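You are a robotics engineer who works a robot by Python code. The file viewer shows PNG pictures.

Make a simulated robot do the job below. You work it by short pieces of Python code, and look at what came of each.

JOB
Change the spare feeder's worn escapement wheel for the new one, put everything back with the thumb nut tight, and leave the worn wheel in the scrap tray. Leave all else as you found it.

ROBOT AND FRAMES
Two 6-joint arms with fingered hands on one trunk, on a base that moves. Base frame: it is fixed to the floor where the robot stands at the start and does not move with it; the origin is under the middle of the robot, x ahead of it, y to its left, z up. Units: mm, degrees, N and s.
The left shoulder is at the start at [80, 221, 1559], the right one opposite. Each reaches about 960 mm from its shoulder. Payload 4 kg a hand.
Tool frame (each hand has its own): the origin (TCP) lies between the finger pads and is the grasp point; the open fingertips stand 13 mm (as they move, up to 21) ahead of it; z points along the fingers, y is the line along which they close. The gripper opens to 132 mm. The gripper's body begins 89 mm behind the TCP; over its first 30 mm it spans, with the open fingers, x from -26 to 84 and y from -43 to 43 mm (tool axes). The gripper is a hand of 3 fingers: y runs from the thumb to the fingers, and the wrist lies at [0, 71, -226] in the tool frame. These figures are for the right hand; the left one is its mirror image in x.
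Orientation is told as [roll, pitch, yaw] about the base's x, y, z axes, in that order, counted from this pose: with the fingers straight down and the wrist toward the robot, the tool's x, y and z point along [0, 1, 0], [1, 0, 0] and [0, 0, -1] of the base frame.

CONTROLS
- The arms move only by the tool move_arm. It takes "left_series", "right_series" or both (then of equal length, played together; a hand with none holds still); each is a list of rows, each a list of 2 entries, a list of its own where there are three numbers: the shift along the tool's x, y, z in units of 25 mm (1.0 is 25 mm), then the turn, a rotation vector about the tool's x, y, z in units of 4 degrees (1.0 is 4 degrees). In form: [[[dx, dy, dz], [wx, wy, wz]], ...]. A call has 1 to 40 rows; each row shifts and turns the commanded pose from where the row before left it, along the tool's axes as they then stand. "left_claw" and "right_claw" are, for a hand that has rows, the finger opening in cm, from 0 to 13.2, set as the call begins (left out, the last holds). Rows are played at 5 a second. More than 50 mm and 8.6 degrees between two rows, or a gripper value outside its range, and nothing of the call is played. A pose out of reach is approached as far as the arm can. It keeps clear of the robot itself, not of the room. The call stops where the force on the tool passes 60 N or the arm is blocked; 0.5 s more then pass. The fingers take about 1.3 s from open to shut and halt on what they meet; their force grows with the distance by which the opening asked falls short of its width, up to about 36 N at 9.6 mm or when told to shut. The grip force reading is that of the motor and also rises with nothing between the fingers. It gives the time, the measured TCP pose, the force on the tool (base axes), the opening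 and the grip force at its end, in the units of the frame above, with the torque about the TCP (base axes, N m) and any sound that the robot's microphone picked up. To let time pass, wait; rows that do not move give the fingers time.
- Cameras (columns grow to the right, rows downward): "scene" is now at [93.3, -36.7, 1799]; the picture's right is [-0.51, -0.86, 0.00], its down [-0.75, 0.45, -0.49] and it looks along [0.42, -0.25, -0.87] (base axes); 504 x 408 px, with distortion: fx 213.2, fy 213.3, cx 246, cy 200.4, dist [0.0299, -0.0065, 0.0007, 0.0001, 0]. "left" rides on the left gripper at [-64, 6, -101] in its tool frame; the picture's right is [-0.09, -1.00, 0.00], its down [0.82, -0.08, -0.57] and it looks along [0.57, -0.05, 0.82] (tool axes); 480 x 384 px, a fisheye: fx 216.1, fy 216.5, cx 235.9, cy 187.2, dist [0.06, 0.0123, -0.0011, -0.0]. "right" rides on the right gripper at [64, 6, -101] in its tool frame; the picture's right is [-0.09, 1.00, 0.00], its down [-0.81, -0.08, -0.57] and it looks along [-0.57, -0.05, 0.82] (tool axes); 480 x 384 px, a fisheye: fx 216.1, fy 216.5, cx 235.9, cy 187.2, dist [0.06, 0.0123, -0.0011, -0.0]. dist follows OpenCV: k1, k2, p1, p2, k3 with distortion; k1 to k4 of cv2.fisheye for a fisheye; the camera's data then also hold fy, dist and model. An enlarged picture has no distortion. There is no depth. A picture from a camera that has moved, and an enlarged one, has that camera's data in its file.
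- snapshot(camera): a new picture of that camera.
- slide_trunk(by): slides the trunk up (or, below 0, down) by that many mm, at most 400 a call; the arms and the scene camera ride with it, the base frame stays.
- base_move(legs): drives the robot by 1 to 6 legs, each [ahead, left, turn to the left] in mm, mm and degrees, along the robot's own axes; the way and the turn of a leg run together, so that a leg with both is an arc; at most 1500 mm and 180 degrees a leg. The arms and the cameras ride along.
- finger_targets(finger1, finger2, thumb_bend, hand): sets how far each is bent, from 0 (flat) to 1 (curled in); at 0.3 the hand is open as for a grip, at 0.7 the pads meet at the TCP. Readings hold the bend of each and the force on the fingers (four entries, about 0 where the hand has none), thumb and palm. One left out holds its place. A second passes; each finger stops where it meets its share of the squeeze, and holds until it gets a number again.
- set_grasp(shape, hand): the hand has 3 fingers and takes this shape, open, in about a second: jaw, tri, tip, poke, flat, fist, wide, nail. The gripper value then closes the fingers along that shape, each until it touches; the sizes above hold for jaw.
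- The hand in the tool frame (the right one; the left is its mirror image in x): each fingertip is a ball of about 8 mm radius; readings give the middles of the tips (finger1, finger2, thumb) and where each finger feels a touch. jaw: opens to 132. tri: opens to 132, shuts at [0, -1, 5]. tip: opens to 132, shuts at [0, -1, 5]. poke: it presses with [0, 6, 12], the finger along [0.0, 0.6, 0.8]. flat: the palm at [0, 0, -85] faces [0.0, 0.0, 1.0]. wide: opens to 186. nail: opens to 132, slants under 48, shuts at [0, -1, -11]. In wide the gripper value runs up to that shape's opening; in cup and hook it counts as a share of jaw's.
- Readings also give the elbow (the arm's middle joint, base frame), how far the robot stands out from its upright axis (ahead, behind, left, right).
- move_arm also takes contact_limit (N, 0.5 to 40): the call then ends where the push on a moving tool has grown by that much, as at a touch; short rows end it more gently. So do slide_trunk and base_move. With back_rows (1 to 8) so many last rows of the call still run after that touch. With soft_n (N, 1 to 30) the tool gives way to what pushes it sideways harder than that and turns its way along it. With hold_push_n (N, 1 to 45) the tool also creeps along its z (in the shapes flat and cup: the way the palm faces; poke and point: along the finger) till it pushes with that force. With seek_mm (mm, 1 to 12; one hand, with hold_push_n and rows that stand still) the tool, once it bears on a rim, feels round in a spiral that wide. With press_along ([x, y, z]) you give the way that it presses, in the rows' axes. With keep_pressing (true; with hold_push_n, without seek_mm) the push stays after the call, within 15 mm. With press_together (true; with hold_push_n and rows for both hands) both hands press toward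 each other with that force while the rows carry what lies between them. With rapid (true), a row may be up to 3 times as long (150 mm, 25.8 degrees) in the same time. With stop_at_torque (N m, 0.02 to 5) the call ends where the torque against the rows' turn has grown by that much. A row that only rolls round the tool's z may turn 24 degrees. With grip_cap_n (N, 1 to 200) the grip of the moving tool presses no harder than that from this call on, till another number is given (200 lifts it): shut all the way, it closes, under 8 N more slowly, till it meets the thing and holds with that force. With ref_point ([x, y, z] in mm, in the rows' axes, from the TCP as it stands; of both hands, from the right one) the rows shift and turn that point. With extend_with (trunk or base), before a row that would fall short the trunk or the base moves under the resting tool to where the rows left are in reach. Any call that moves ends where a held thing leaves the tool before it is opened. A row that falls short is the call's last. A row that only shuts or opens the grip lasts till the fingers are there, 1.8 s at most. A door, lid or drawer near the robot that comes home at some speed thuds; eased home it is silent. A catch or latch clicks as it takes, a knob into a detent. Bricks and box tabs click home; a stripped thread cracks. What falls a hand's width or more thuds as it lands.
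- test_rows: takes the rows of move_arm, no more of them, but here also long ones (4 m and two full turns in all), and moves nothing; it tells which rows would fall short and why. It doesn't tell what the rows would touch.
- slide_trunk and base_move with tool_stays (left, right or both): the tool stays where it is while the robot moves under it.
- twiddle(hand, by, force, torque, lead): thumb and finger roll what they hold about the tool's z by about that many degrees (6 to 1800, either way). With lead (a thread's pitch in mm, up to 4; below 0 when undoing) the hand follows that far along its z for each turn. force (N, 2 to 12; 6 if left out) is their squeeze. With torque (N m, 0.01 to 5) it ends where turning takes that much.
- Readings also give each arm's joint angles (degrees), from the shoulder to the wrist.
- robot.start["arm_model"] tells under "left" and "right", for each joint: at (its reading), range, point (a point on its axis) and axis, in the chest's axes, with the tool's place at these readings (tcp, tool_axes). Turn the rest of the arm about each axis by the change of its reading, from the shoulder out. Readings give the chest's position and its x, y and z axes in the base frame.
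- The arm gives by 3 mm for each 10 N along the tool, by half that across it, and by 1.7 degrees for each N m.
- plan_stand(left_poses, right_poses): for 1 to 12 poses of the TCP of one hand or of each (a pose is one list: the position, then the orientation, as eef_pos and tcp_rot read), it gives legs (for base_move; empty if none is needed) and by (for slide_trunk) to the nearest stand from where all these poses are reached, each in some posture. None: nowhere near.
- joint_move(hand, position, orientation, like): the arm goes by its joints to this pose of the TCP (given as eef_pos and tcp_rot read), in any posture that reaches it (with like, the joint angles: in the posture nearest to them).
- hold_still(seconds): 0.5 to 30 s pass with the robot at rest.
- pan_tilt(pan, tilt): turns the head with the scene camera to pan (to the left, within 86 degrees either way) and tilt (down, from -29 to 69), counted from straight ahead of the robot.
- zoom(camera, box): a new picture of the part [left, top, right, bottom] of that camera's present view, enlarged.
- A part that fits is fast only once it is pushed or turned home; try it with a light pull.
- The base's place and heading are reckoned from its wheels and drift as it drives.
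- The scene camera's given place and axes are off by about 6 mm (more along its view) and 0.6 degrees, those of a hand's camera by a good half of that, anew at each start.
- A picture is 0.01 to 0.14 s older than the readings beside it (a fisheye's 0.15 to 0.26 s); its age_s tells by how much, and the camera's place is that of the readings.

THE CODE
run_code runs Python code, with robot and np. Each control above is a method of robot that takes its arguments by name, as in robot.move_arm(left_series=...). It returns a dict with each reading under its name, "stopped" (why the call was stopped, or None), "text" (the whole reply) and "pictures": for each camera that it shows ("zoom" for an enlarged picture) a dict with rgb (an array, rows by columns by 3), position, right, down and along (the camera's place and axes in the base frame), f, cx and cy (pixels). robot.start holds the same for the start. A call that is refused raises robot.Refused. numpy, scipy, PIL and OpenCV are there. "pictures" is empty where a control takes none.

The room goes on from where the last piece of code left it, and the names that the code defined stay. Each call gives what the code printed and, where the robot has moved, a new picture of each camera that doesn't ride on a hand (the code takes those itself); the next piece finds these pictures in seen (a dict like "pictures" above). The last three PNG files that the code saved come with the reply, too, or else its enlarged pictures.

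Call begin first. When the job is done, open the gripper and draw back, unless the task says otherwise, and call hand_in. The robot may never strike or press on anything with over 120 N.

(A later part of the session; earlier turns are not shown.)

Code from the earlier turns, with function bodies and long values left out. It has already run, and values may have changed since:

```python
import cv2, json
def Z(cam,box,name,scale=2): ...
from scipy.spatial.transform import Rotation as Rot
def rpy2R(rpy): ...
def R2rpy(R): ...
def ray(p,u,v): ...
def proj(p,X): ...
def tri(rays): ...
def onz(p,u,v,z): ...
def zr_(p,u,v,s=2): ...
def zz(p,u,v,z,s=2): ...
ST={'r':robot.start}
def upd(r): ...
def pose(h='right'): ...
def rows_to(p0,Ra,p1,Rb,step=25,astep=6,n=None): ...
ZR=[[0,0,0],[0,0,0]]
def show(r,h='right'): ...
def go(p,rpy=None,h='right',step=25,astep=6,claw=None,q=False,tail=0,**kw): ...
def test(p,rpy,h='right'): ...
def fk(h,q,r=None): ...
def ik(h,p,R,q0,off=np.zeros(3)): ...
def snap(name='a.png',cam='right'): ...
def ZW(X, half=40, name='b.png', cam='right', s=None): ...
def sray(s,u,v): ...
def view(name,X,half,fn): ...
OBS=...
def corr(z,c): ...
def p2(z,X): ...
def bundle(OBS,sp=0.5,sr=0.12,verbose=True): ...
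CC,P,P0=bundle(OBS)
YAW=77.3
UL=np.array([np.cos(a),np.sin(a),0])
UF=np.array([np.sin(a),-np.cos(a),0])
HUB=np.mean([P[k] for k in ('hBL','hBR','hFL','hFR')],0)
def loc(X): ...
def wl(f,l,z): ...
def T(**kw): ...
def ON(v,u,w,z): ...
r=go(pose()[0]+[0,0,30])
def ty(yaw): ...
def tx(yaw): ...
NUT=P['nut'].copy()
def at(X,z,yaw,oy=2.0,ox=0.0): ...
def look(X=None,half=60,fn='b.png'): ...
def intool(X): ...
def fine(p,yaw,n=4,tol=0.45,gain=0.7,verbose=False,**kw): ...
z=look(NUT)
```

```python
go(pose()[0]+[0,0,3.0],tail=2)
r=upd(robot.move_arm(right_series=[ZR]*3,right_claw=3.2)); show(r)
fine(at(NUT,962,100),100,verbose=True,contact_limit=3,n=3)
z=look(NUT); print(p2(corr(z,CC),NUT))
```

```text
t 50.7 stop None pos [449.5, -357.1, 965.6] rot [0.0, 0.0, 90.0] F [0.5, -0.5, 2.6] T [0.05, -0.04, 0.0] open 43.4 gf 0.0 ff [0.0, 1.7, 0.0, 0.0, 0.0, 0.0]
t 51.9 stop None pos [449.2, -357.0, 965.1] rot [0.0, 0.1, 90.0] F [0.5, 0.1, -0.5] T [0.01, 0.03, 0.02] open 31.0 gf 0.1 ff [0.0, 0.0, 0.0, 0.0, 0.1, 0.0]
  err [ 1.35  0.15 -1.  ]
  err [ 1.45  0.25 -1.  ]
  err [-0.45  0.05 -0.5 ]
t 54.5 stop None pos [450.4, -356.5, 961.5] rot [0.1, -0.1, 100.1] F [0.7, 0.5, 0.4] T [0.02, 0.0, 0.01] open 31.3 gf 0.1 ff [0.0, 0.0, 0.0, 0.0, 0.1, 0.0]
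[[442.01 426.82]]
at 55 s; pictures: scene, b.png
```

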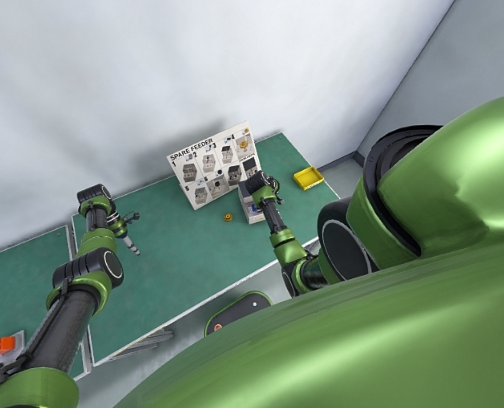

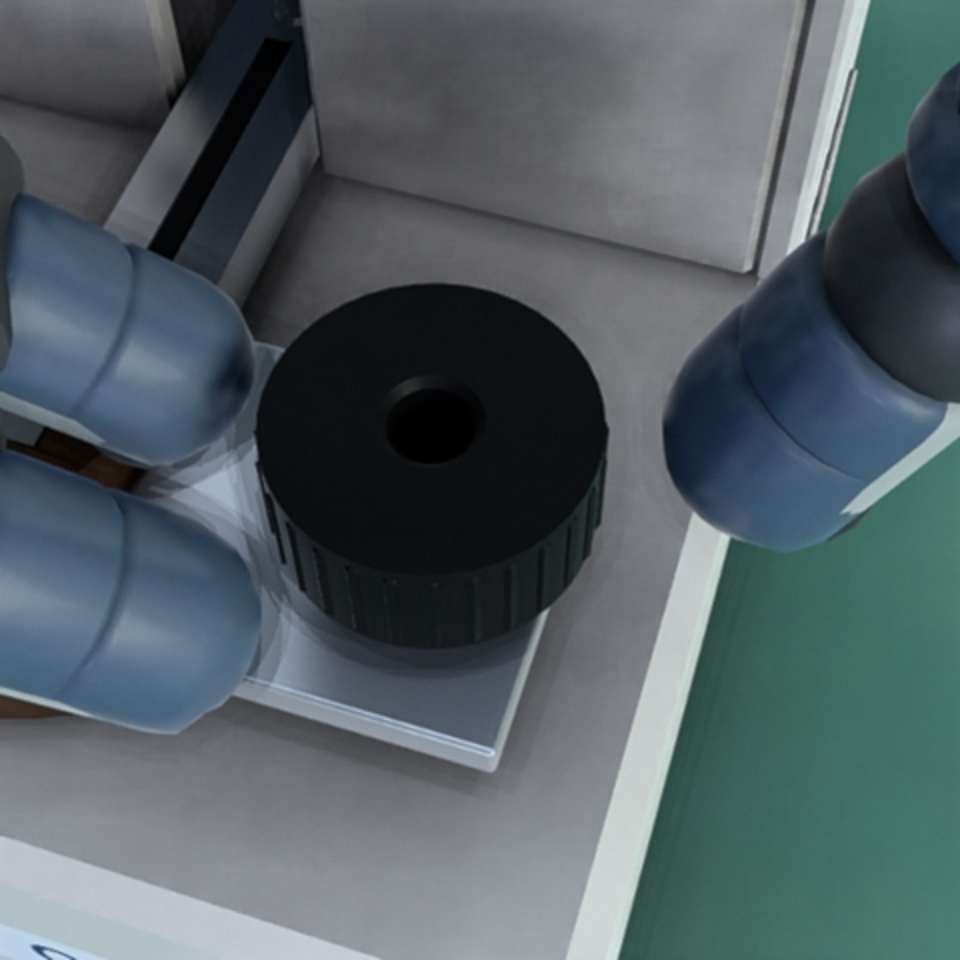

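```python
r=upd(robot.move_arm(right_series=[ZR]*8,right_claw=0,grip_cap_n=8)); show(r); print(r['right_fingertips']); print(r['text'])
z=look(NUT)
```

```text
t 57.8 stop None pos [450.5, -357.0, 961.3] rot [0.1, -0.1, 100.0] F [-0.8, -1.6, -0.2] T [0.01, -0.02, 0.0] open 17.6 gf 7.7 ff [3.4, 3.0, 0.0, 0.0, 7.9, 0.0]
[[11.3, 17.9, 5.5], [-12.2, 17.7, 4.9], [0.2, -16.8, 3.4]]
t: 57.8
left_eef_pos: [599.2, 220.5, 962.7]
left_tcp_rot: [0.1, 0.1, 0.0]
left_ft_force: [-0.5, 0.3, 0.2]
left_mean force: [0.06, -0.04, -0.02]
left_torque: [-0.03, 0.03, 0.03]
left_opening: 132.1
left_finger_force: 0.0
left_shape: jaw
left_bend: [0.3, 0.3, 0.3]
left_finger forces: [0.0, 0.1, 0.0, 0.1, 0.0, 0.0]
left_fingertips: [[-12.4, 74.1, 4.9], [12.1, 74.0, 5.2], [-0.7, -75.2, 3.8]]
left_joint angles: [0.0, 39.2, 0.0, 36.3, 0.0, -115.6, 0.0]
left_elbow: [346.8, 218.4, 1314.6]
right_eef_pos: [450.5, -357.0, 961.3]
right_tcp_rot: [0.1, -0.1, 100.0]
right_ft_force: [-0.8, -1.6, -0.2]
right_mean force: [-0.32, -0.78, 0.02]
right_torque: [0.01, -0.02, 0.0]
right_opening: 17.6
right_finger_force: 7.7
right_shape: tip
right_bend: [0.64, 0.64, 0.65]
right_finger forces: [3.4, 3.0, 0.0, 0.0, 7.9, 0.0]
right_fingertips: [[11.3, 17.9, 5.5], [-12.2, 17.7, 4.9], [0.2, -16.8, 3.4]]
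right_touch: [[7.9, 13.2, 5.6], [-7.5, 13.5, 4.9], [-0.7, -9.9, 4.1]]
right_joint angles: [10.4, -3.0, 0.0, 97.1, -37.8, -80.2, -108.6]
right_elbow: [97.0, -224.6, 1202.1]
right joints allow a turn about the tool's z of: [60.0, -50.0]
trunk travel left (down, up): [-831.0, 9.0]
robot x, y, heading: [-0.1, 3.6, 0.1]
stands out: [726.0, 290.0, 292.0, 418.0]
chest position: [4.4, -1.4, 1579.1]
chest axes: [[1.0, 0.0, -0.0026], [0.0, 1.0, 0.0004], [0.0026, -0.0004, 1.0]]
head pan, tilt: [-30.6, 60.8]
at 58 s; pictures: scene, b.png
```

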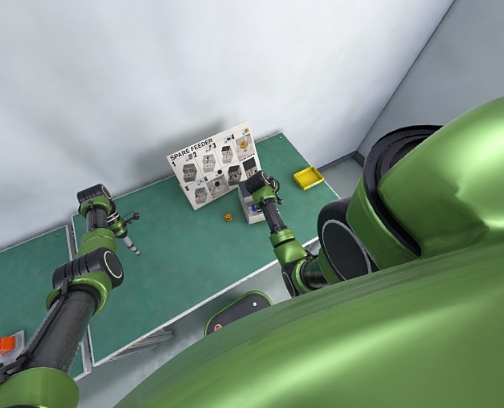

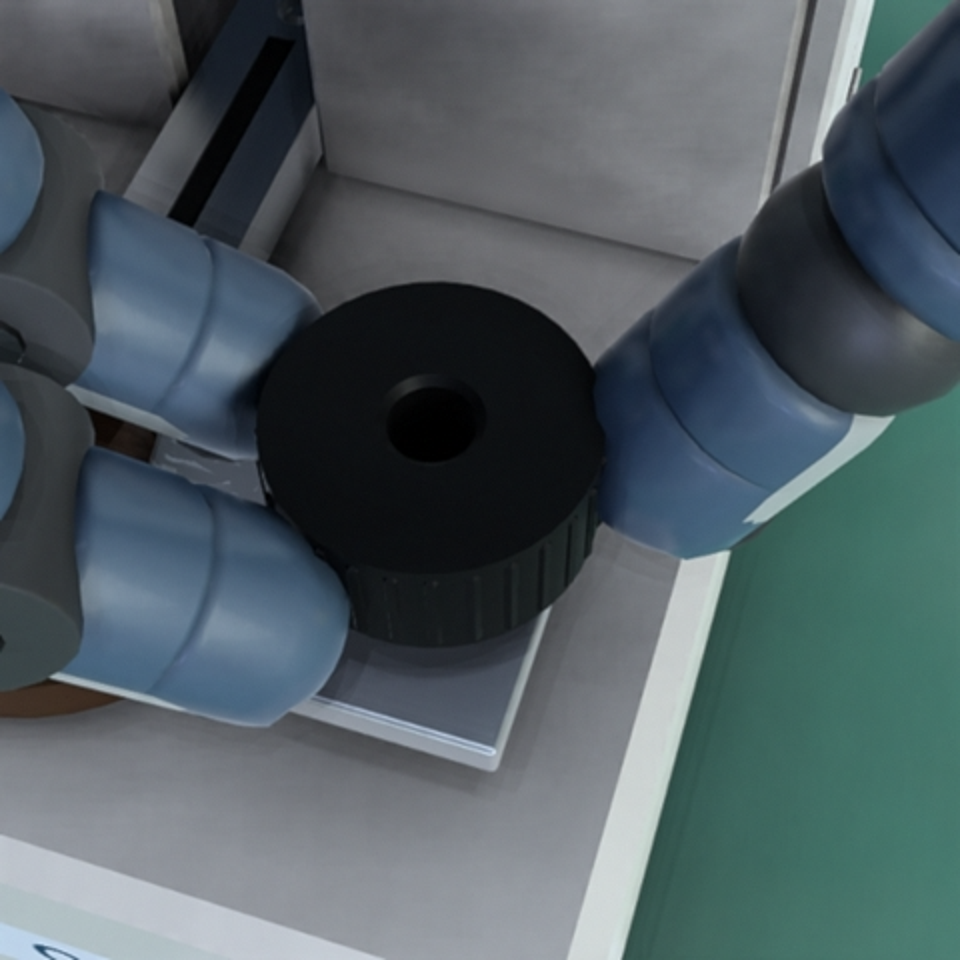

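```python
NUT=np.array([450.1,-354.2,962.5])
r=upd(robot.move_arm(right_series=[ZR]*5,right_claw=0,grip_cap_n=25)); show(r); print(r['right_touch'])
for i in range(8):
    r=upd(robot.move_arm(right_series=[[[0,0,0],[0,0,-0.5]],ZR],ref_point=[0,3,0])); show(r)
z=look(NUT)
```

```text
t 59.3 stop None pos [450.3, -357.1, 960.4] rot [0.1, -0.1, 100.0] F [-0.5, -1.9, -0.2] T [0.05, 0.01, -0.04] open 18.0 gf 25.4 ff [12.3, 11.7, 0.1, 0.0, 24.3, 0.0]
[[8.6, 13.3, 5.6], [-7.7, 13.0, 5.0], [-1.2, -10.4, 3.2]]
t 60.2 stop None pos [450.2, -357.1, 960.5] rot [0.0, 0.0, 101.9] F [1.8, -2.6, 0.0] T [0.03, 0.04, -0.05] open 18.0 gf 25.1 ff [10.9, 12.5, 0.0, 0.0, 24.8, 0.0]
t 60.8 stop None pos [450.2, -357.1, 960.5] rot [0.0, -0.1, 103.7] F [1.8, -2.0, 0.5] T [0.01, 0.0, -0.12] open 18.0 gf 25.2 ff [10.6, 12.7, 0.1, 0.1, 24.7, 0.1]
t 61.3 stop None pos [450.3, -357.1, 960.6] rot [0.0, -0.2, 105.4] F [1.9, -1.0, -0.1] T [0.02, -0.04, -0.13] open 18.0 gf 24.7 ff [10.5, 12.8, 0.1, 0.1, 24.7, 0.1]
t 61.8 stop None pos [450.4, -357.1, 960.5] rot [0.0, -0.2, 107.5] F [2.3, -2.1, -0.6] T [0.02, 0.01, -0.1] open 18.0 gf 25.1 ff [10.4, 12.9, 0.1, 0.0, 24.9, 0.0]
t 62.5 stop None pos [450.5, -356.9, 960.5] rot [-0.2, -0.1, 109.7] F [1.1, -3.1, -0.4] T [0.0, -0.01, -0.07] open 18.0 gf 25.4 ff [10.9, 11.8, 0.1, 0.0, 25.6, 0.0]
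t 63.8 stop None pos [450.7, -356.8, 960.7] rot [-0.1, -0.2, 111.7] F [1.0, -3.7, -1.8] T [-0.04, 0.01, -0.1] open 18.0 gf 25.1 ff [11.3, 12.4, 0.0, 0.0, 25.7, 0.0]
t 64.3 stop None pos [450.5, -357.5, 961.9] rot [0.0, -0.2, 113.4] F [-0.8, -3.1, -4.1] T [-0.04, 0.03, -0.1] open 18.0 gf 24.8 ff [12.1, 12.5, 0.1, 0.0, 25.0, 0.0]
t 64.9 stop None pos [450.6, -357.6, 962.0] rot [-0.1, 0.1, 115.7] F [-1.3, -1.7, -3.0] T [0.02, 0.02, -0.05] open 18.0 gf 24.8 ff [12.5, 13.2, 0.0, 0.1, 24.2, 0.0]
at 65 s; pictures: scene, b.png
```

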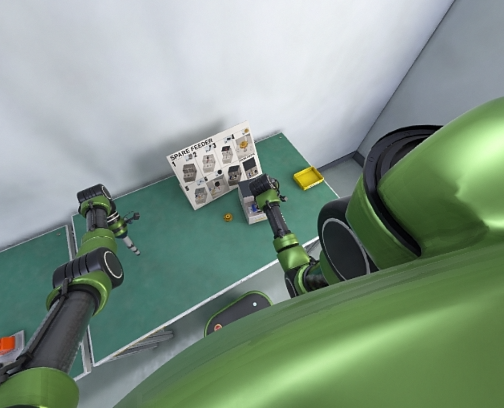

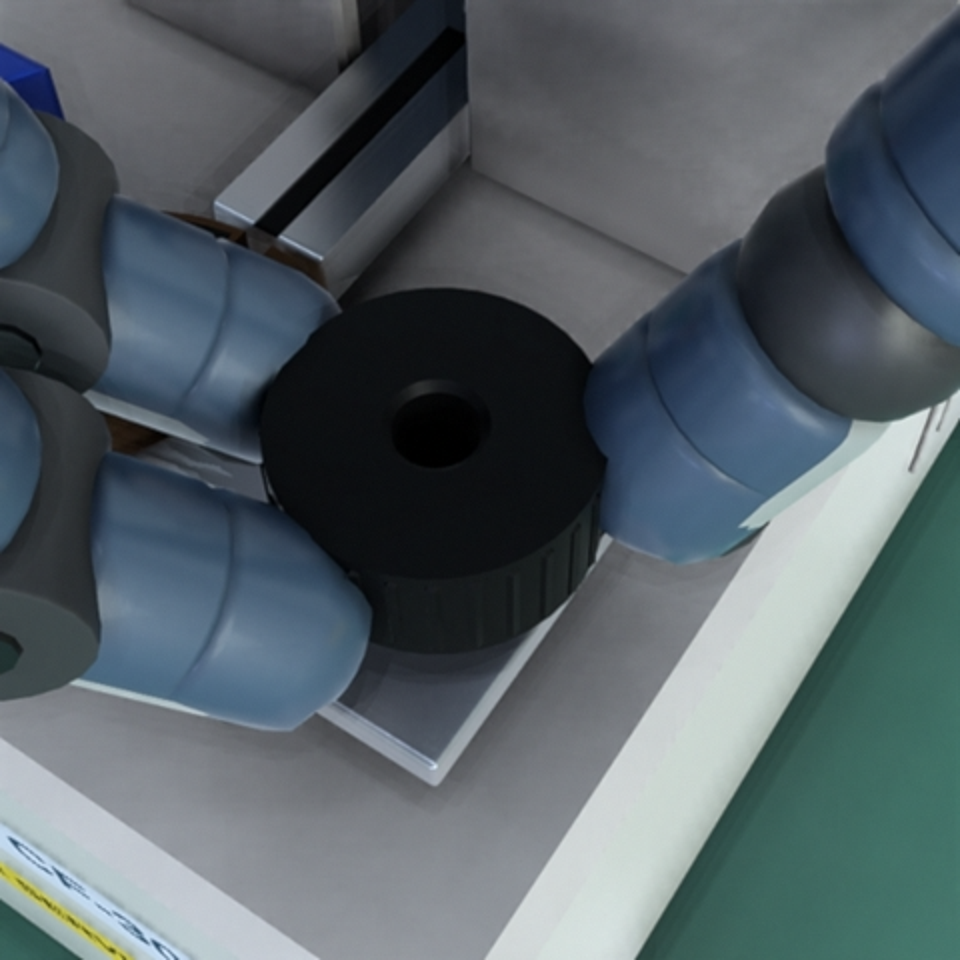

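```python
for i in range(3):
    r=upd(robot.move_arm(right_series=[[[0,0,0],[0,0,-1.5]],ZR,ZR,ZR],ref_point=[0,3,0])); show(r)
r=upd(robot.move_arm(right_series=[ZR]*4,right_claw=2.8,grip_cap_n=12)); show(r)
fine(at(NUT,961.5,105,oy=2.5),105,contact_limit=4)
r=upd(robot.twiddle(hand='right',by=-360,lead=-1.0)); print(r['text'])
z=look(NUT)
```

```text
t 66.2 stop None pos [450.9, -357.3, 962.0] rot [0.0, -0.1, 121.8] F [-2.0, -2.1, -3.3] T [0.01, 0.0, -0.09] open 18.0 gf 25.0 ff [13.0, 12.7, 0.0, 0.1, 23.8, 0.0]
t 67.1 stop None pos [452.1, -355.6, 961.0] rot [0.2, 0.1, 127.8] F [-2.9, -2.0, -1.9] T [-0.03, 0.0, -0.08] open 18.0 gf 25.4 ff [13.7, 12.5, 0.1, 0.1, 23.3, 0.0]
t 68.0 stop None pos [452.3, -355.5, 961.1] rot [0.2, 0.0, 133.7] F [-2.4, -1.5, -2.9] T [-0.01, 0.0, -0.04] open 18.0 gf 24.7 ff [13.9, 12.8, 0.1, 0.0, 23.1, 0.0]
t 70.9 stop None pos [451.8, -356.1, 962.1] rot [0.1, 0.0, 134.0] F [0.5, 0.5, 0.2] T [-0.01, 0.0, 0.02] open 28.2 gf 0.0 ff [0.0, 0.0, 0.1, 0.0, 0.1, 0.1]
t 75.0 stop None pos [450.8, -355.9, 961.4] rot [0.3, 0.2, 104.8] F [0.6, 0.8, -0.2] T [-0.02, -0.01, 0.01] open 28.3 gf 0.1 ff [0.0, 0.0, 0.1, 0.1, 0.0, 0.0]
t: 166.6
left_eef_pos: [601.1, 221.4, 962.1]
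left_tcp_rot: [0.1, 0.2, 0.0]
left_ft_force: [0.6, 0.5, -0.6]
left_mean force: [0.09, 0.12, 0.11]
left_torque: [0.02, 0.02, 0.0]
left_opening: 132.1
left_finger_force: 0.0
left_shape: jaw
left_bend: [0.3, 0.3, 0.3]
left_finger forces: [0.0, 0.0, 0.1, 0.0, 0.1, 0.0]
left_fingertips: [[-12.4, 74.1, 4.9], [12.1, 74.0, 5.2], [-0.7, -75.2, 3.8]]
left_joint angles: [0.0, 39.3, 0.0, 36.1, 0.0, -115.5, 0.0]
left_elbow: [345.4, 220.1, 1310.6]
right_eef_pos: [455.3, -357.0, 961.6]
right_tcp_rot: [1.2, -1.3, 154.3]
right_ft_force: [-0.6, 0.5, -0.3]
right_mean force: [-5.72, -0.21, 1.0]
right_torque: [-0.02, -0.03, 0.01]
right_opening: 77.5
right_finger_force: 0.1
right_shape: tip
right_bend: [0.48, 0.48, 0.45]
right_finger forces: [0.0, 0.0, 0.0, 0.0, 0.0, 0.0]
right_fingertips: [[12.4, 44.0, 4.7], [-12.2, 44.0, 4.9], [-0.1, -49.9, 3.6]]
right_joint angles: [18.1, -7.8, 0.0, 102.1, -6.8, -56.0, -171.1]
right_elbow: [67.8, -219.6, 1204.3]
trunk travel left (down, up): [-831.0, 9.0]
robot x, y, heading: [0.1, 3.6, 0.1]
stands out: [726.0, 290.0, 292.0, 437.0]
chest position: [4.7, -1.2, 1577.5]
chest axes: [[1.0, 0.0005, -0.0026], [-0.0005, 1.0, 0.0001], [0.0026, -0.0001, 1.0]]
head pan, tilt: [-30.6, 60.8]
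fingers rolled: -211.0
strokes: 8
at 167 s; pictures: scene, b.png
```

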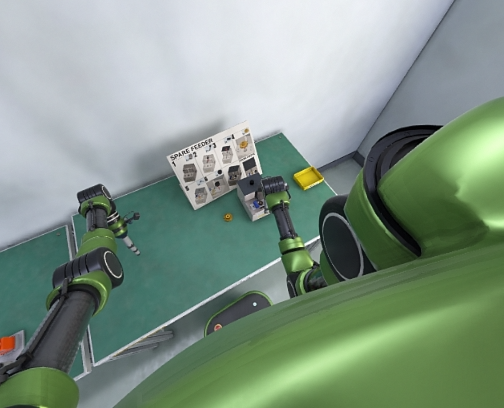

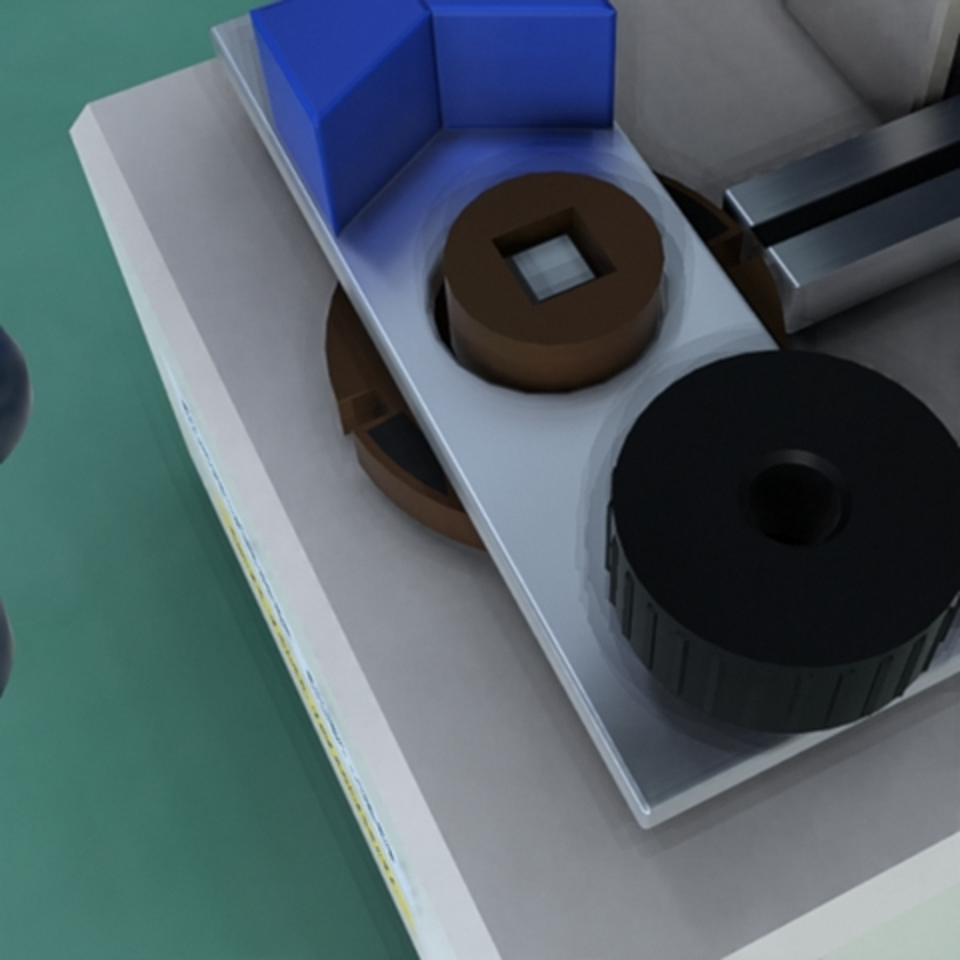

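```python
s=snap('a.png')
print(ON(z,795,497,963), loc(ON(z,795,497,963)), ON(z,553,254,949))
Z('scene',[215,160,300,230],'b.png');
```

```text
[ 468.31 -372.94  963.  ] [ 21.5  -52.02 963.  ] [ 470.74 -335.4   949.  ]
at 167 s; pictures: a.png, b.png
```

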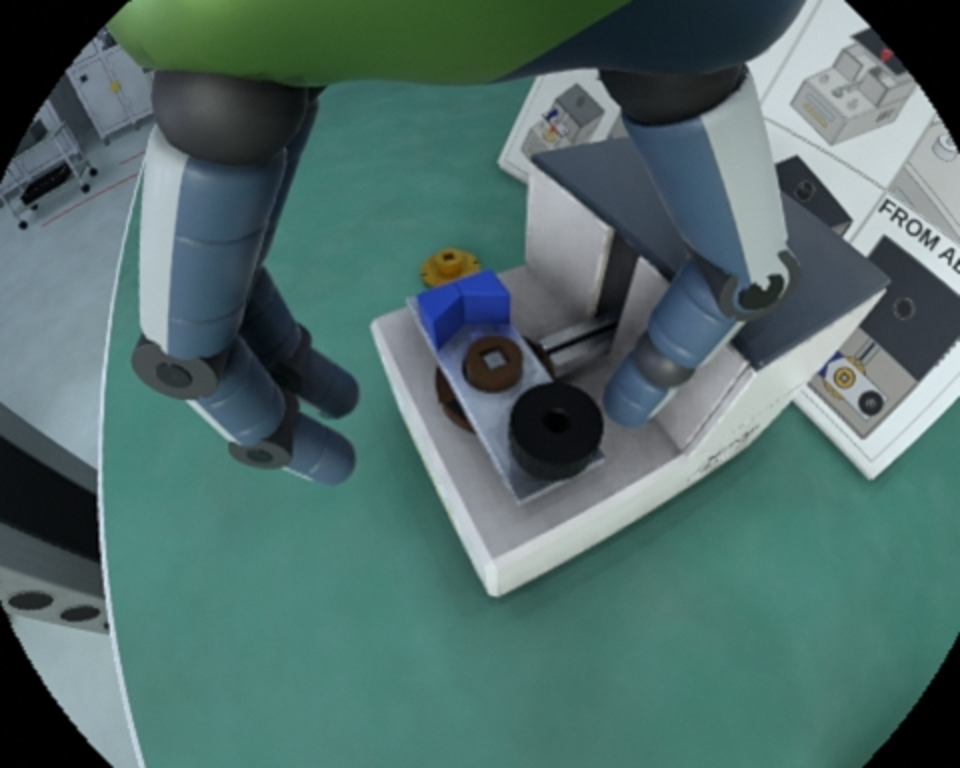

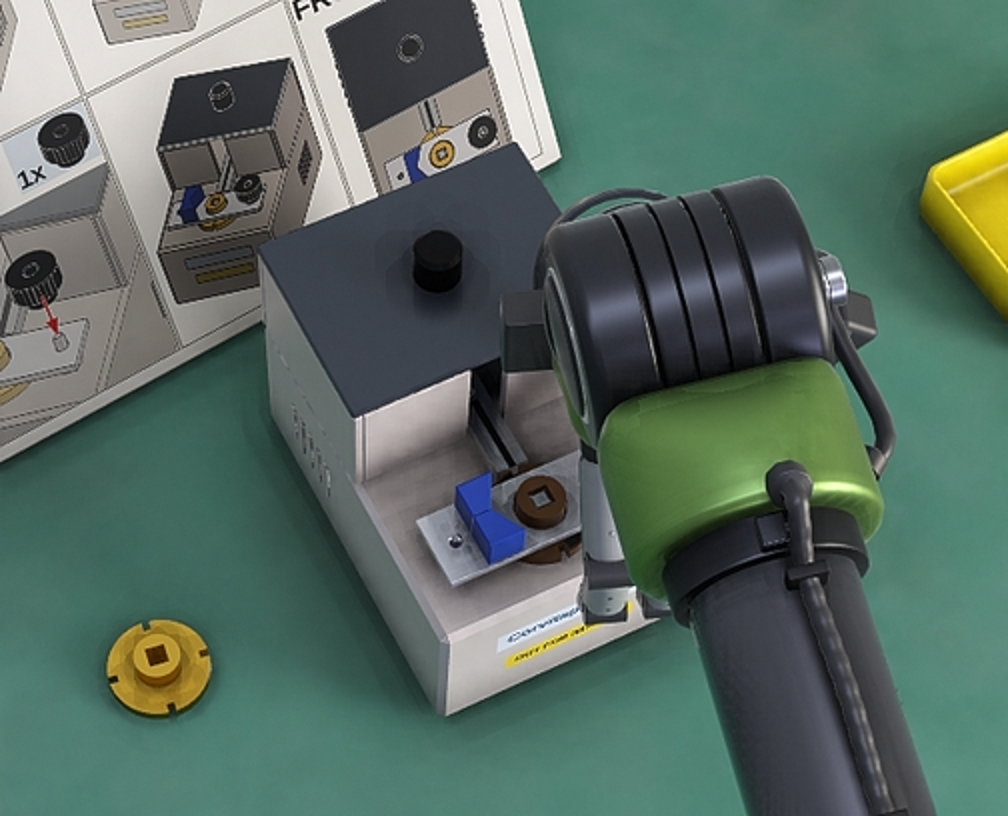

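```python
p_,R_=pose()
r=go(p_+2.5*R_[:,1],step=2,contact_limit=4)
r=go(pose()[0]+[0,0,55],step=5,contact_limit=4)
if not r['stopped']:
    go([430,-345,1030],[0,0,150],claw=13)
    view('H',[465,-335,950],72,'a.png')
    go([450,-335,1035],[0,0,86]); view('I',[465,-335,950],72,'b.png')
    go([370,-320,1020],[0,0,86]); view('J',[465,-335,950],60,'c.png')
```

```text
t 167.9 stop None pos [452.0, -355.5, 961.6] rot [1.2, -1.4, 154.4] F [-0.3, 0.7, -0.4] T [0.03, -0.01, 0.03] open 72.8 gf 0.0 ff [0.0, 0.0, 0.0, 0.0, 0.0, 0.0]
t 170.7 stop None pos [453.2, -355.4, 1016.2] rot [1.2, -1.4, 154.4] F [-0.2, 0.7, 0.0] T [0.02, -0.01, 0.0] open 72.8 gf 0.1 ff [0.1, 0.0, 0.0, 0.1, 0.0, 0.0]
t 171.6 stop None pos [429.0, -346.7, 1031.9] rot [0.1, 0.2, 150.3] F [0.4, -0.4, -0.3] T [-0.01, -0.02, 0.01] open 129.6 gf 0.0 ff [0.0, 0.0, 0.1, 0.2, 0.0, 0.0]
t 174.7 stop None pos [451.0, -334.6, 1033.6] rot [-0.3, 0.0, 85.9] F [0.3, 0.8, 0.5] T [0.03, -0.02, 0.02] open 129.8 gf 0.0 ff [0.1, 0.1, 0.1, 0.0, 0.1, 0.0]
t 176.5 stop None pos [368.6, -317.6, 1021.1] rot [0.3, -0.1, 85.9] F [0.0, -0.2, 0.5] T [0.02, -0.01, -0.03] open 129.8 gf 0.1 ff [0.0, 0.1, 0.1, 0.0, 0.0, 0.0]
at 177 s; pictures: scene, a.png, b.png, c.png
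```

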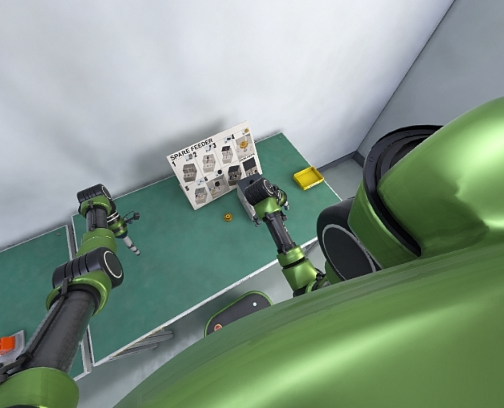

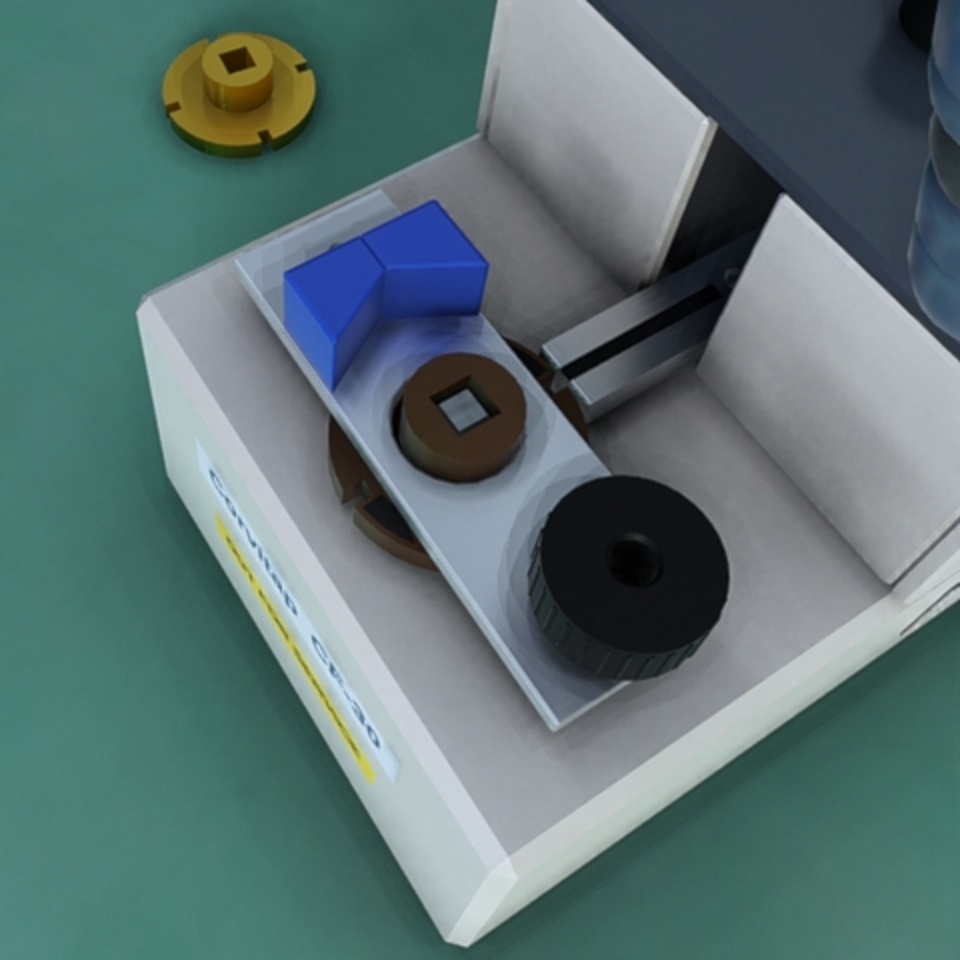

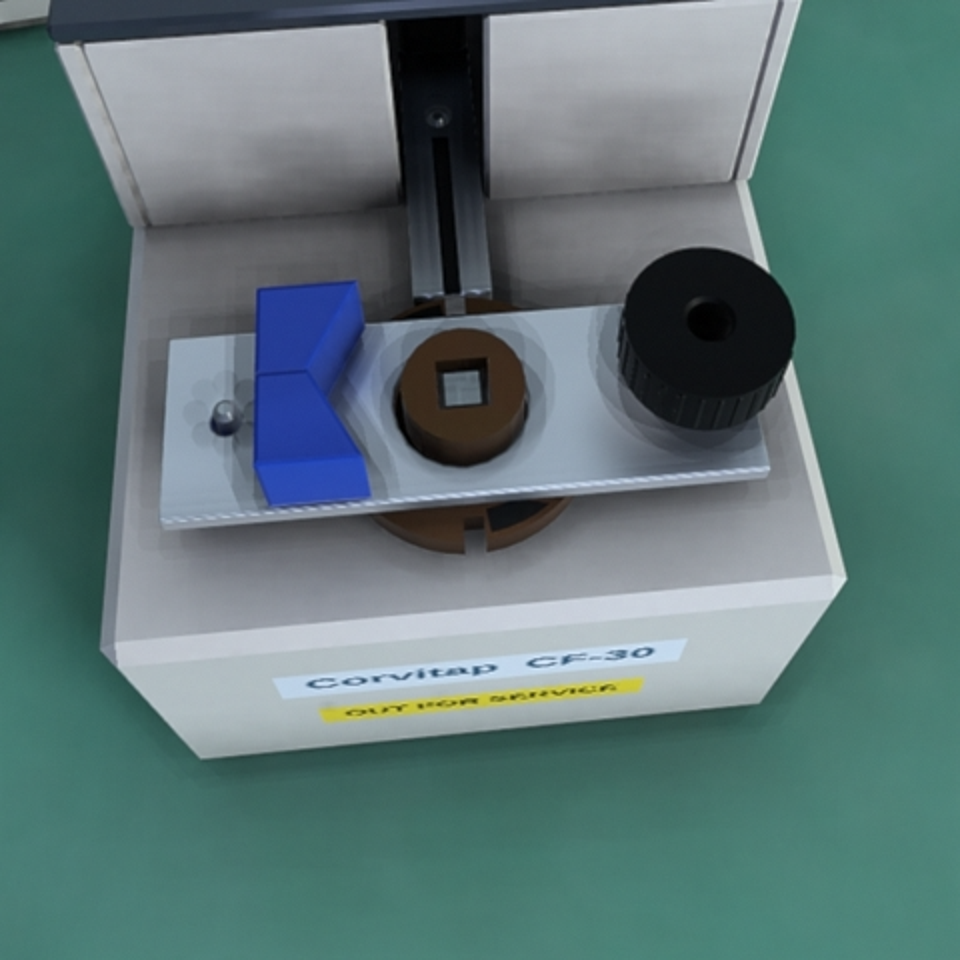

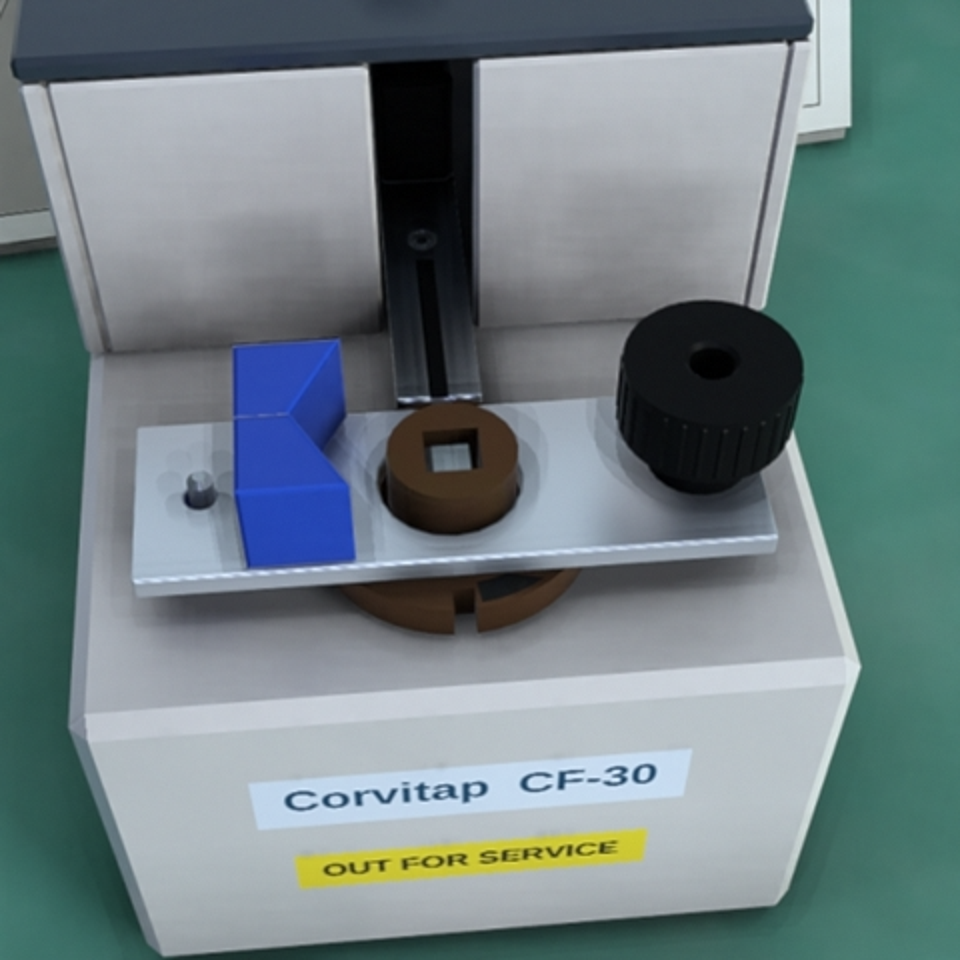

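```python
OBS2={'H':dict(nut2=(635,559),pFL2=(235,258),pFR2=(555,724),pBL2=(382,189),bFL2=(285,272),bBL2=(436,201),bBR2=(488,263),bV2=(385,268),hBL2=(470,375),hBR2=(501,409),hFL2=(430,398),hFR2=(459,433),lTL2=(196,441),lTR2=(400,760),new=(237,60)),
'I':dict(nut2=(710,318),pFL2=(161,520),pFR2=(769,467),pBL2=(169,340),bFL2=(255,462),bFR2=(363,455),bBL2=(257,289),bBR2=(357,281),bV2=(306,370),hBL2=(436,361),hBR2=(487,357),hFL2=(438,408),hFR2=(489,404),lTL2=(273,679),lTR2=(688,638),botL2=(201,758),botR2=(760,704),pin2=(225,408)),
'J':dict(nut2=(713,360),pFL2=(132,580),pFR2=(777,535),pBL2=(138,428),bFL2=(237,490),bFR2=(349,485),bBL2=(234,347),bBR2=(340,340),bV2=(290,414),hBL2=(423,431),hBR2=(478,428),hFL2=(425,473),hFR2=(482,470),lTL2=(249,783),lTR2=(692,748),botL2=(163,955),botR2=(778,904),pin2=(199,479))}
OBS['F'].pop('bFR'); OBS['A'].pop('bFR')
ALL=dict(OBS,**OBS2)
CC,P,_=bundle(ALL)
for k in P: print(k,P[k])
d=P['pFL2']-P['pFR2']; print(np.degrees(np.arctan2(d[1],d[0])))
d=P['lTL2']-P['lTR2']; print(np.degrees(np.arctan2(d[1],d[0])))
d=P['pin2']-P['nut2']; print(np.degrees(np.arctan2(d[1],d[0])))
```

```text
c [ 4.44 -1.88  0.09 -0.06 -0.    0.12] sd [0.88 0.76 2.5  0.16 0.15 0.22]
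[[-0.2  -0.3   0.05  0.08 -0.04 -0.01]
 [ 0.16  0.23  0.3  -0.1   0.01  0.01]
 [ 0.58 -0.13 -0.43  0.05  0.06  0.03]
 [-0.14  0.2   0.64 -0.06  0.07 -0.04]
 [-0.23 -0.13 -0.45  0.01 -0.04 -0.02]
 [ 0.25 -0.2   0.16  0.02  0.02  0.05]
 [-0.03  0.39 -0.23 -0.04 -0.06  0.06]
 [-0.18 -0.12 -0.    0.03 -0.02 -0.05]]
A 0.83 []
C 0.6 []
D 0.56 []
E 0.75 []
F 0.8 []
H 1.05 [('lTL2', [0.1, -3.1])]
I 0.61 []
J 0.63 []
bBL [ 479.65 -290.56  958.65]
bBL2 [ 488.83 -305.61  957.7 ]
bBR [ 476.06 -305.97  958.9 ]
bBR2 [ 487.1  -321.36  958.46]
bFL [ 450.78 -284.21  958.77]
bFL2 [ 458.85 -303.61  958.77]
bFR [ 447.25 -299.26  959.29]
bFR2 [ 457.82 -319.12  958.  ]
bV [ 463.38 -294.79  958.6 ]
bV2 [ 472.7  -312.25  958.49]
botL [ 439.27 -254.59  856.39]
botL2 [ 443.42 -276.28  856.55]
botR [ 413.84 -366.02  856.47]
botR2 [ 434.39 -389.99  857.63]
hBL [ 463.25 -314.26  949.02]
hBL2 [ 475.88 -332.09  948.65]
hBR [ 461.17 -322.26  949.14]
hBR2 [ 475.39 -340.26  948.67]
hFL [ 455.28 -312.32  948.65]
hFL2 [ 468.23 -331.24  947.57]
hFR [ 453.28 -320.41  948.67]
hFR2 [ 467.5  -339.39  947.84]
lBL [ 433.74 -275.84  898.96]
lBR [ 417.76 -343.99  899.65]
lTL [ 433.88 -275.87  912.45]
lTL2 [ 441.11 -298.47  912.01]
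lTR [ 418.47 -344.07  912.28]
lTR2 [ 436.07 -367.94  912.48]
new [ 525.73 -183.13  866.57]
nut [ 449.96 -354.46  962.44]
nut2 [ 468.97 -373.65  962.75]
pBL [ 484.56 -274.09  942.51]
pBL2 [ 491.27 -288.54  941.51]
pBR [ 462.37 -367.69  942.94]
pFL [ 453.62 -267.58  943.3 ]
pFL2 [ 459.48 -286.42  942.15]
pFR [ 432.59 -360.46  942.4 ]
pFR2 [ 451.65 -381.54  942.61]
pin [ 466.97 -280.29  946.09]
pin2 [ 475.2  -297.64  945.06]
85.29298628437999
85.84341894196527
85.30914018997802
at 177 s; pictures: none, as the robot has not moved
```

```python
HUB0=HUB.copy(); YAW0=YAW
def setframe(hub,yaw):
    global HUB,YAW,UL,UF
    HUB=np.array(hub,float);YAW=yaw;a=np.radians(YAW); UL=np.array([np.cos(a),np.sin(a),0]); UF=np.array([np.sin(a),-np.cos(a),0])
setframe([471.9,-335.7,948.6],85.4)
NUT=np.array([469.0,-373.7,963.0])
go(at(NUT,1015,82,oy=3),[0,0,82],claw=3.0,q=True)
go(at(NUT,985,82,oy=3),[0,0,82],q=True,step=10,contact_limit=4)
fine(at(NUT,980,82,oy=3),82,n=2)
z=look(NUT,fn='a.png'); print(p2(corr(z,CC),NUT))
fine(at(NUT,962.5,82,oy=3),82,n=3,contact_limit=3)
z=look(NUT); print(p2(corr(z,CC),NUT))
```

```text
t 181.8 stop None pos [468.6, -376.7, 980.1] rot [0.0, 0.0, 82.3] F [-0.3, -0.1, -0.1] T [0.0, -0.02, 0.01] open 28.8 gf 0.0 ff [0.1, 0.0, 0.0, 0.0, 0.0, 0.0]
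[[453.46 408.8 ]]
t 185.2 stop None pos [470.9, -377.1, 964.5] rot [0.1, 0.1, 81.7] F [-0.3, 0.4, 0.0] T [0.02, 0.0, 0.0] open 28.8 gf 0.1 ff [0.0, 0.1, 0.0, 0.0, 0.0, 0.0]
[[453.35 416.38]]
at 186 s; pictures: scene, a.png, b.png
```

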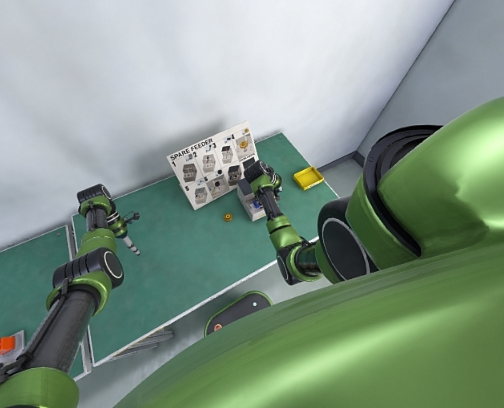

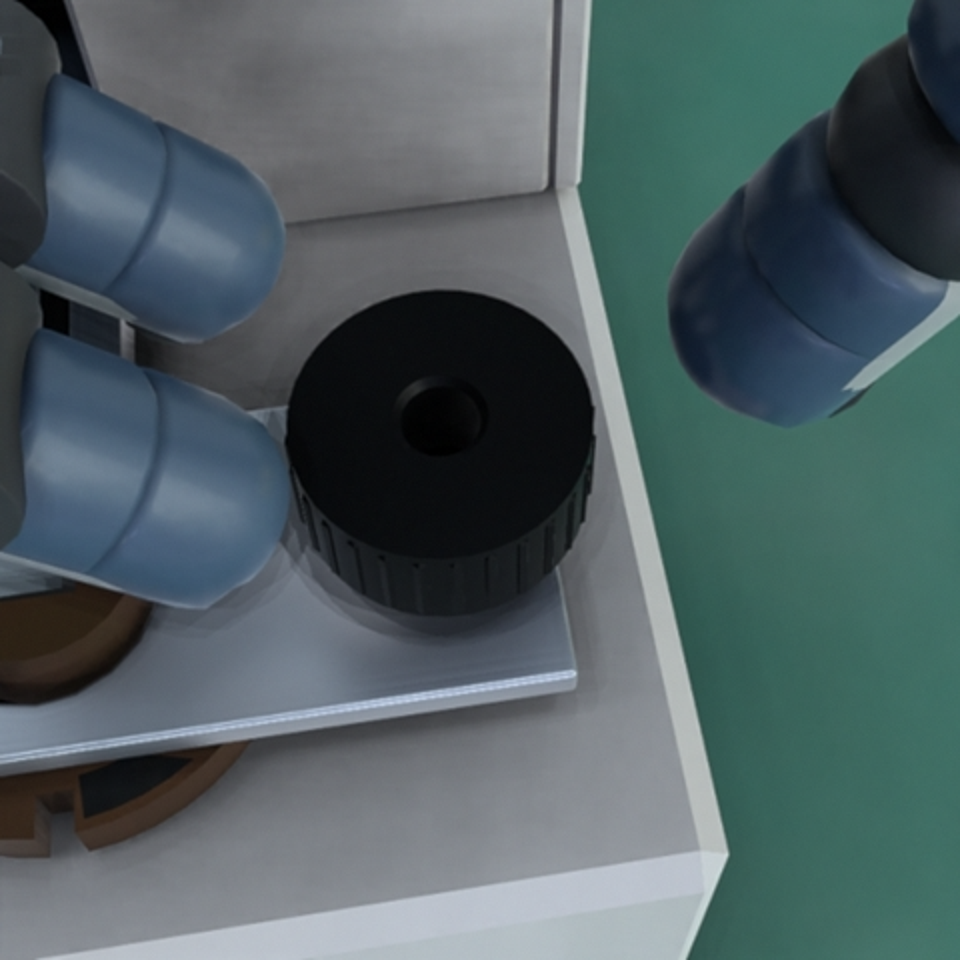

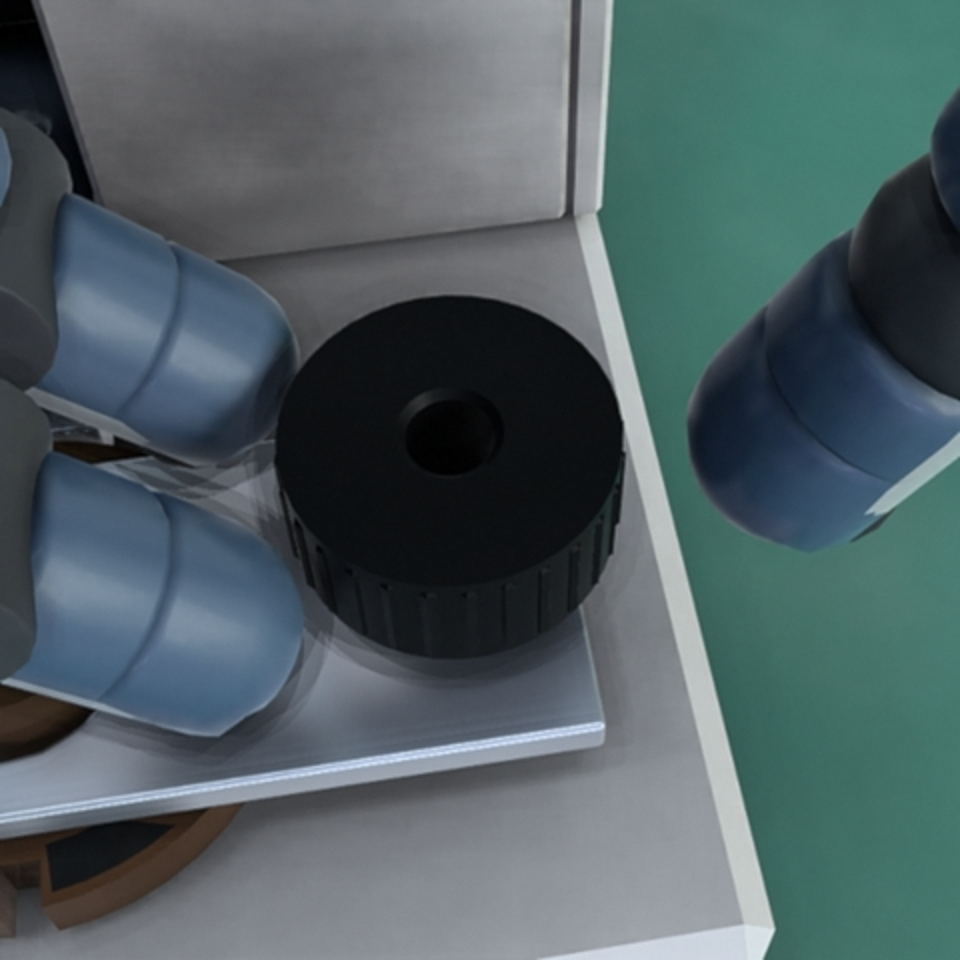

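```python
def shift(a,b):
    g=lambda x: cv2.cvtColor(x,cv2.COLOR_RGB2GRAY).astype(np.float32)[20:120,150:300]
    return np.array(cv2.phaseCorrelate(g(a),g(b))[0])
ref=None
for i in range(6):
    r=upd(robot.hold_still(seconds=1)) if i<3 else upd(robot.move_arm(right_series=[ZR]*3))
    zq=robot.zoom(camera='right',box=[180,120,300,240])['pictures']['zoom']; im=zq['rgb'][::-1,::-1].copy()
    if ref is None: ref=im
    p_,R_=pose()
    print(r['right_eef_pos'],r['right_tcp_rot'],r['chest position'],r['right_joint angles'],zq['position'],R_.T@(zq['position']-p_),shift(ref,im))
```

```text
[470.9, -377.1, 964.5] [0.1, 0.1, 81.7] [5.5, -0.4, 1578.0] [12.2, 3.6, 0.0, 90.0, -40.0, -90.2, -95.3] [ 406.1 -361.8 1064.1] [ 66.5    5.61 -99.49] [0. 0.]
[470.9, -377.1, 964.5] [0.1, 0.1, 81.7] [5.5, -0.4, 1578.0] [12.2, 3.6, 0.0, 90.0, -40.0, -90.2, -95.3] [ 406.1 -361.7 1064.1] [ 66.52   5.71 -99.49] [ 0.02 -0.02]
[470.9, -377.1, 964.5] [0.1, 0.1, 81.7] [5.5, -0.4, 1578.0] [12.2, 3.6, 0.0, 90.0, -40.0, -90.2, -95.3] [ 406.1 -361.7 1064.1] [ 66.52   5.71 -99.49] [0.05 0.01]
[470.9, -377.1, 964.5] [0.1, 0.1, 81.7] [5.5, -0.4, 1578.0] [12.2, 3.6, 0.0, 90.0, -40.0, -90.2, -95.3] [ 406.1 -361.8 1064.1] [ 66.5    5.61 -99.49] [-0.03  0.03]
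[470.9, -377.1, 964.5] [0.1, 0.1, 81.7] [5.5, -0.4, 1578.0] [12.2, 3.6, 0.0, 90.0, -40.0, -90.2, -95.3] [ 406.1 -361.7 1064.1] [ 66.52   5.71 -99.49] [ 0.08 -0.03]
[470.9, -377.1, 964.5] [0.1, 0.1, 81.7] [5.5, -0.4, 1578.0] [12.2, 3.6, 0.0, 90.0, -40.0, -90.2, -95.3] [ 406.1 -361.7 1064.1] [ 66.52   5.71 -99.49] [ 0.01 -0.03]
at 191 s; pictures: scene, 174_zoom.png, 176_zoom.png, 178_zoom.png
```

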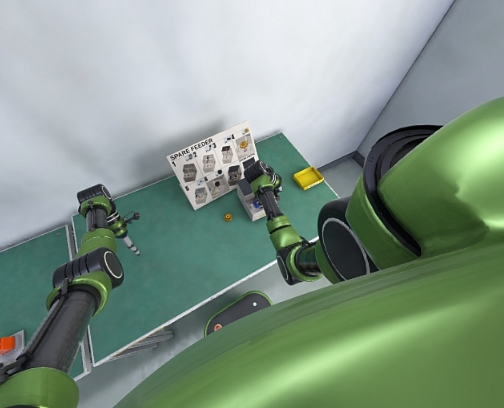

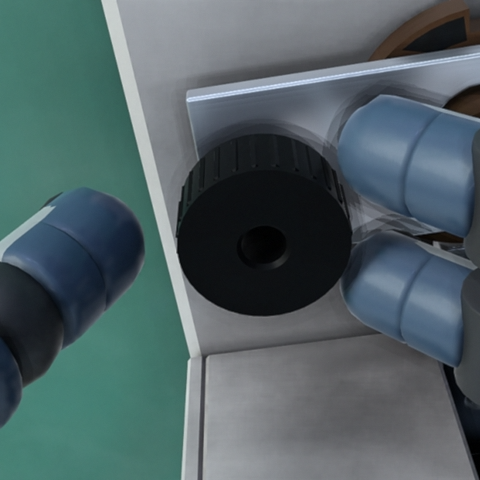

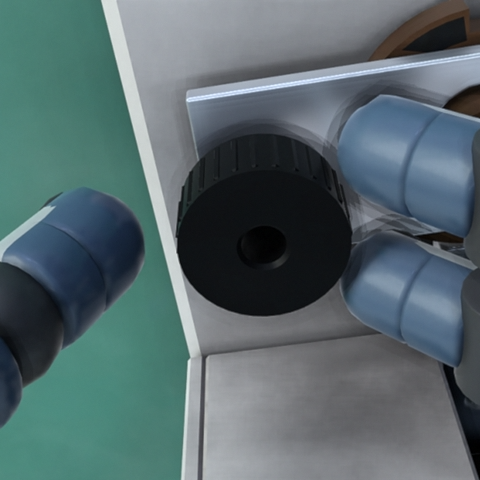

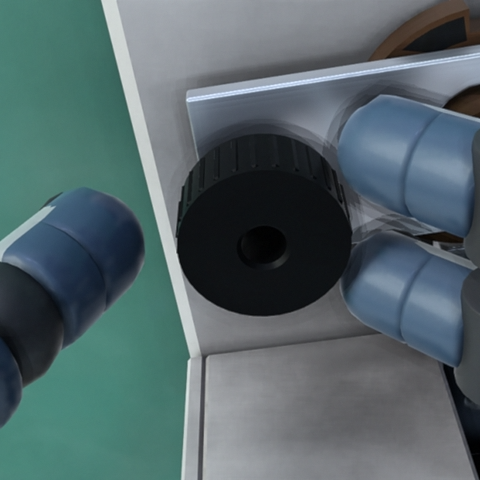

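```python
def mv(rows,q=True,**kw):
    r=upd(robot.move_arm(right_series=rows,**kw))
    if not q or r['stopped']: show(r)
    return r
def row(d=(0,0,0),w=(0,0,0)): return [[float(x)/25 for x in d],[float(x)/4 for x in w]]
def circ(t):
    t=np.array(t)[:,:2]; A=np.c_[2*t,np.ones(3)]; s=np.linalg.solve(A,(t**2).sum(1)); return s[:2],np.sqrt(s[2]+s[:2]@s[:2])
def mf(r): return np.array(r.get('right_mean force',r['right_ft_force']))
def stroke(ang=-48,pitch=1.0,cap=10,pull=2.0,n=6):
    r=mv([ZR]*5,right_claw=0,grip_cap_n=cap)
    c=circ(r['right_touch'])[0] if len(r.get('right_touch',[]))==3 else None
    f0=mf(r); ff=r['right_finger forces']
    r=mv([row((0,0,pitch*ang/360/n),(0,0,ang/n))]*n+[ZR]*3,ref_point=[0,3,0],contact_limit=None) if False else mv([row((0,0,pitch*ang/360/n),(0,0,ang/n))]*n+[ZR]*3,ref_point=[0,3,0])
    f1=mf(r); tq=r['right_torque'][2]
    f2=None
    if pull:
        r=mv([row((0,0,-pull))]+[ZR]*4); f2=mf(r)
    print('c',c,'ff',ff[:2],ff[4],'F0',f0,'F1',f1,'tq',tq,'pull',f2,'z',r['right_eef_pos'][2],'op',r['right_opening'])
    return f1,f2
def back(ang=-48,pull=2.0,n=6):
    if pull: mv([row((0,0,pull)),ZR])
    mv([ZR]*4,right_claw=2.7)
    return mv([row((0,0,0),(0,0,-ang/n))]*n+[ZR],ref_point=[0,3,0])
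stroke()
z=look(NUT)
```

```text
c [0.66 3.04] ff [3.8, 3.0] 6.9 F0 [-0.17  0.21  0.12] F1 [0.19 0.88 0.06] tq -0.01 pull [-0.7   0.39 -1.86] z 962.8 op 17.1
at 197 s; pictures: scene, b.png
```

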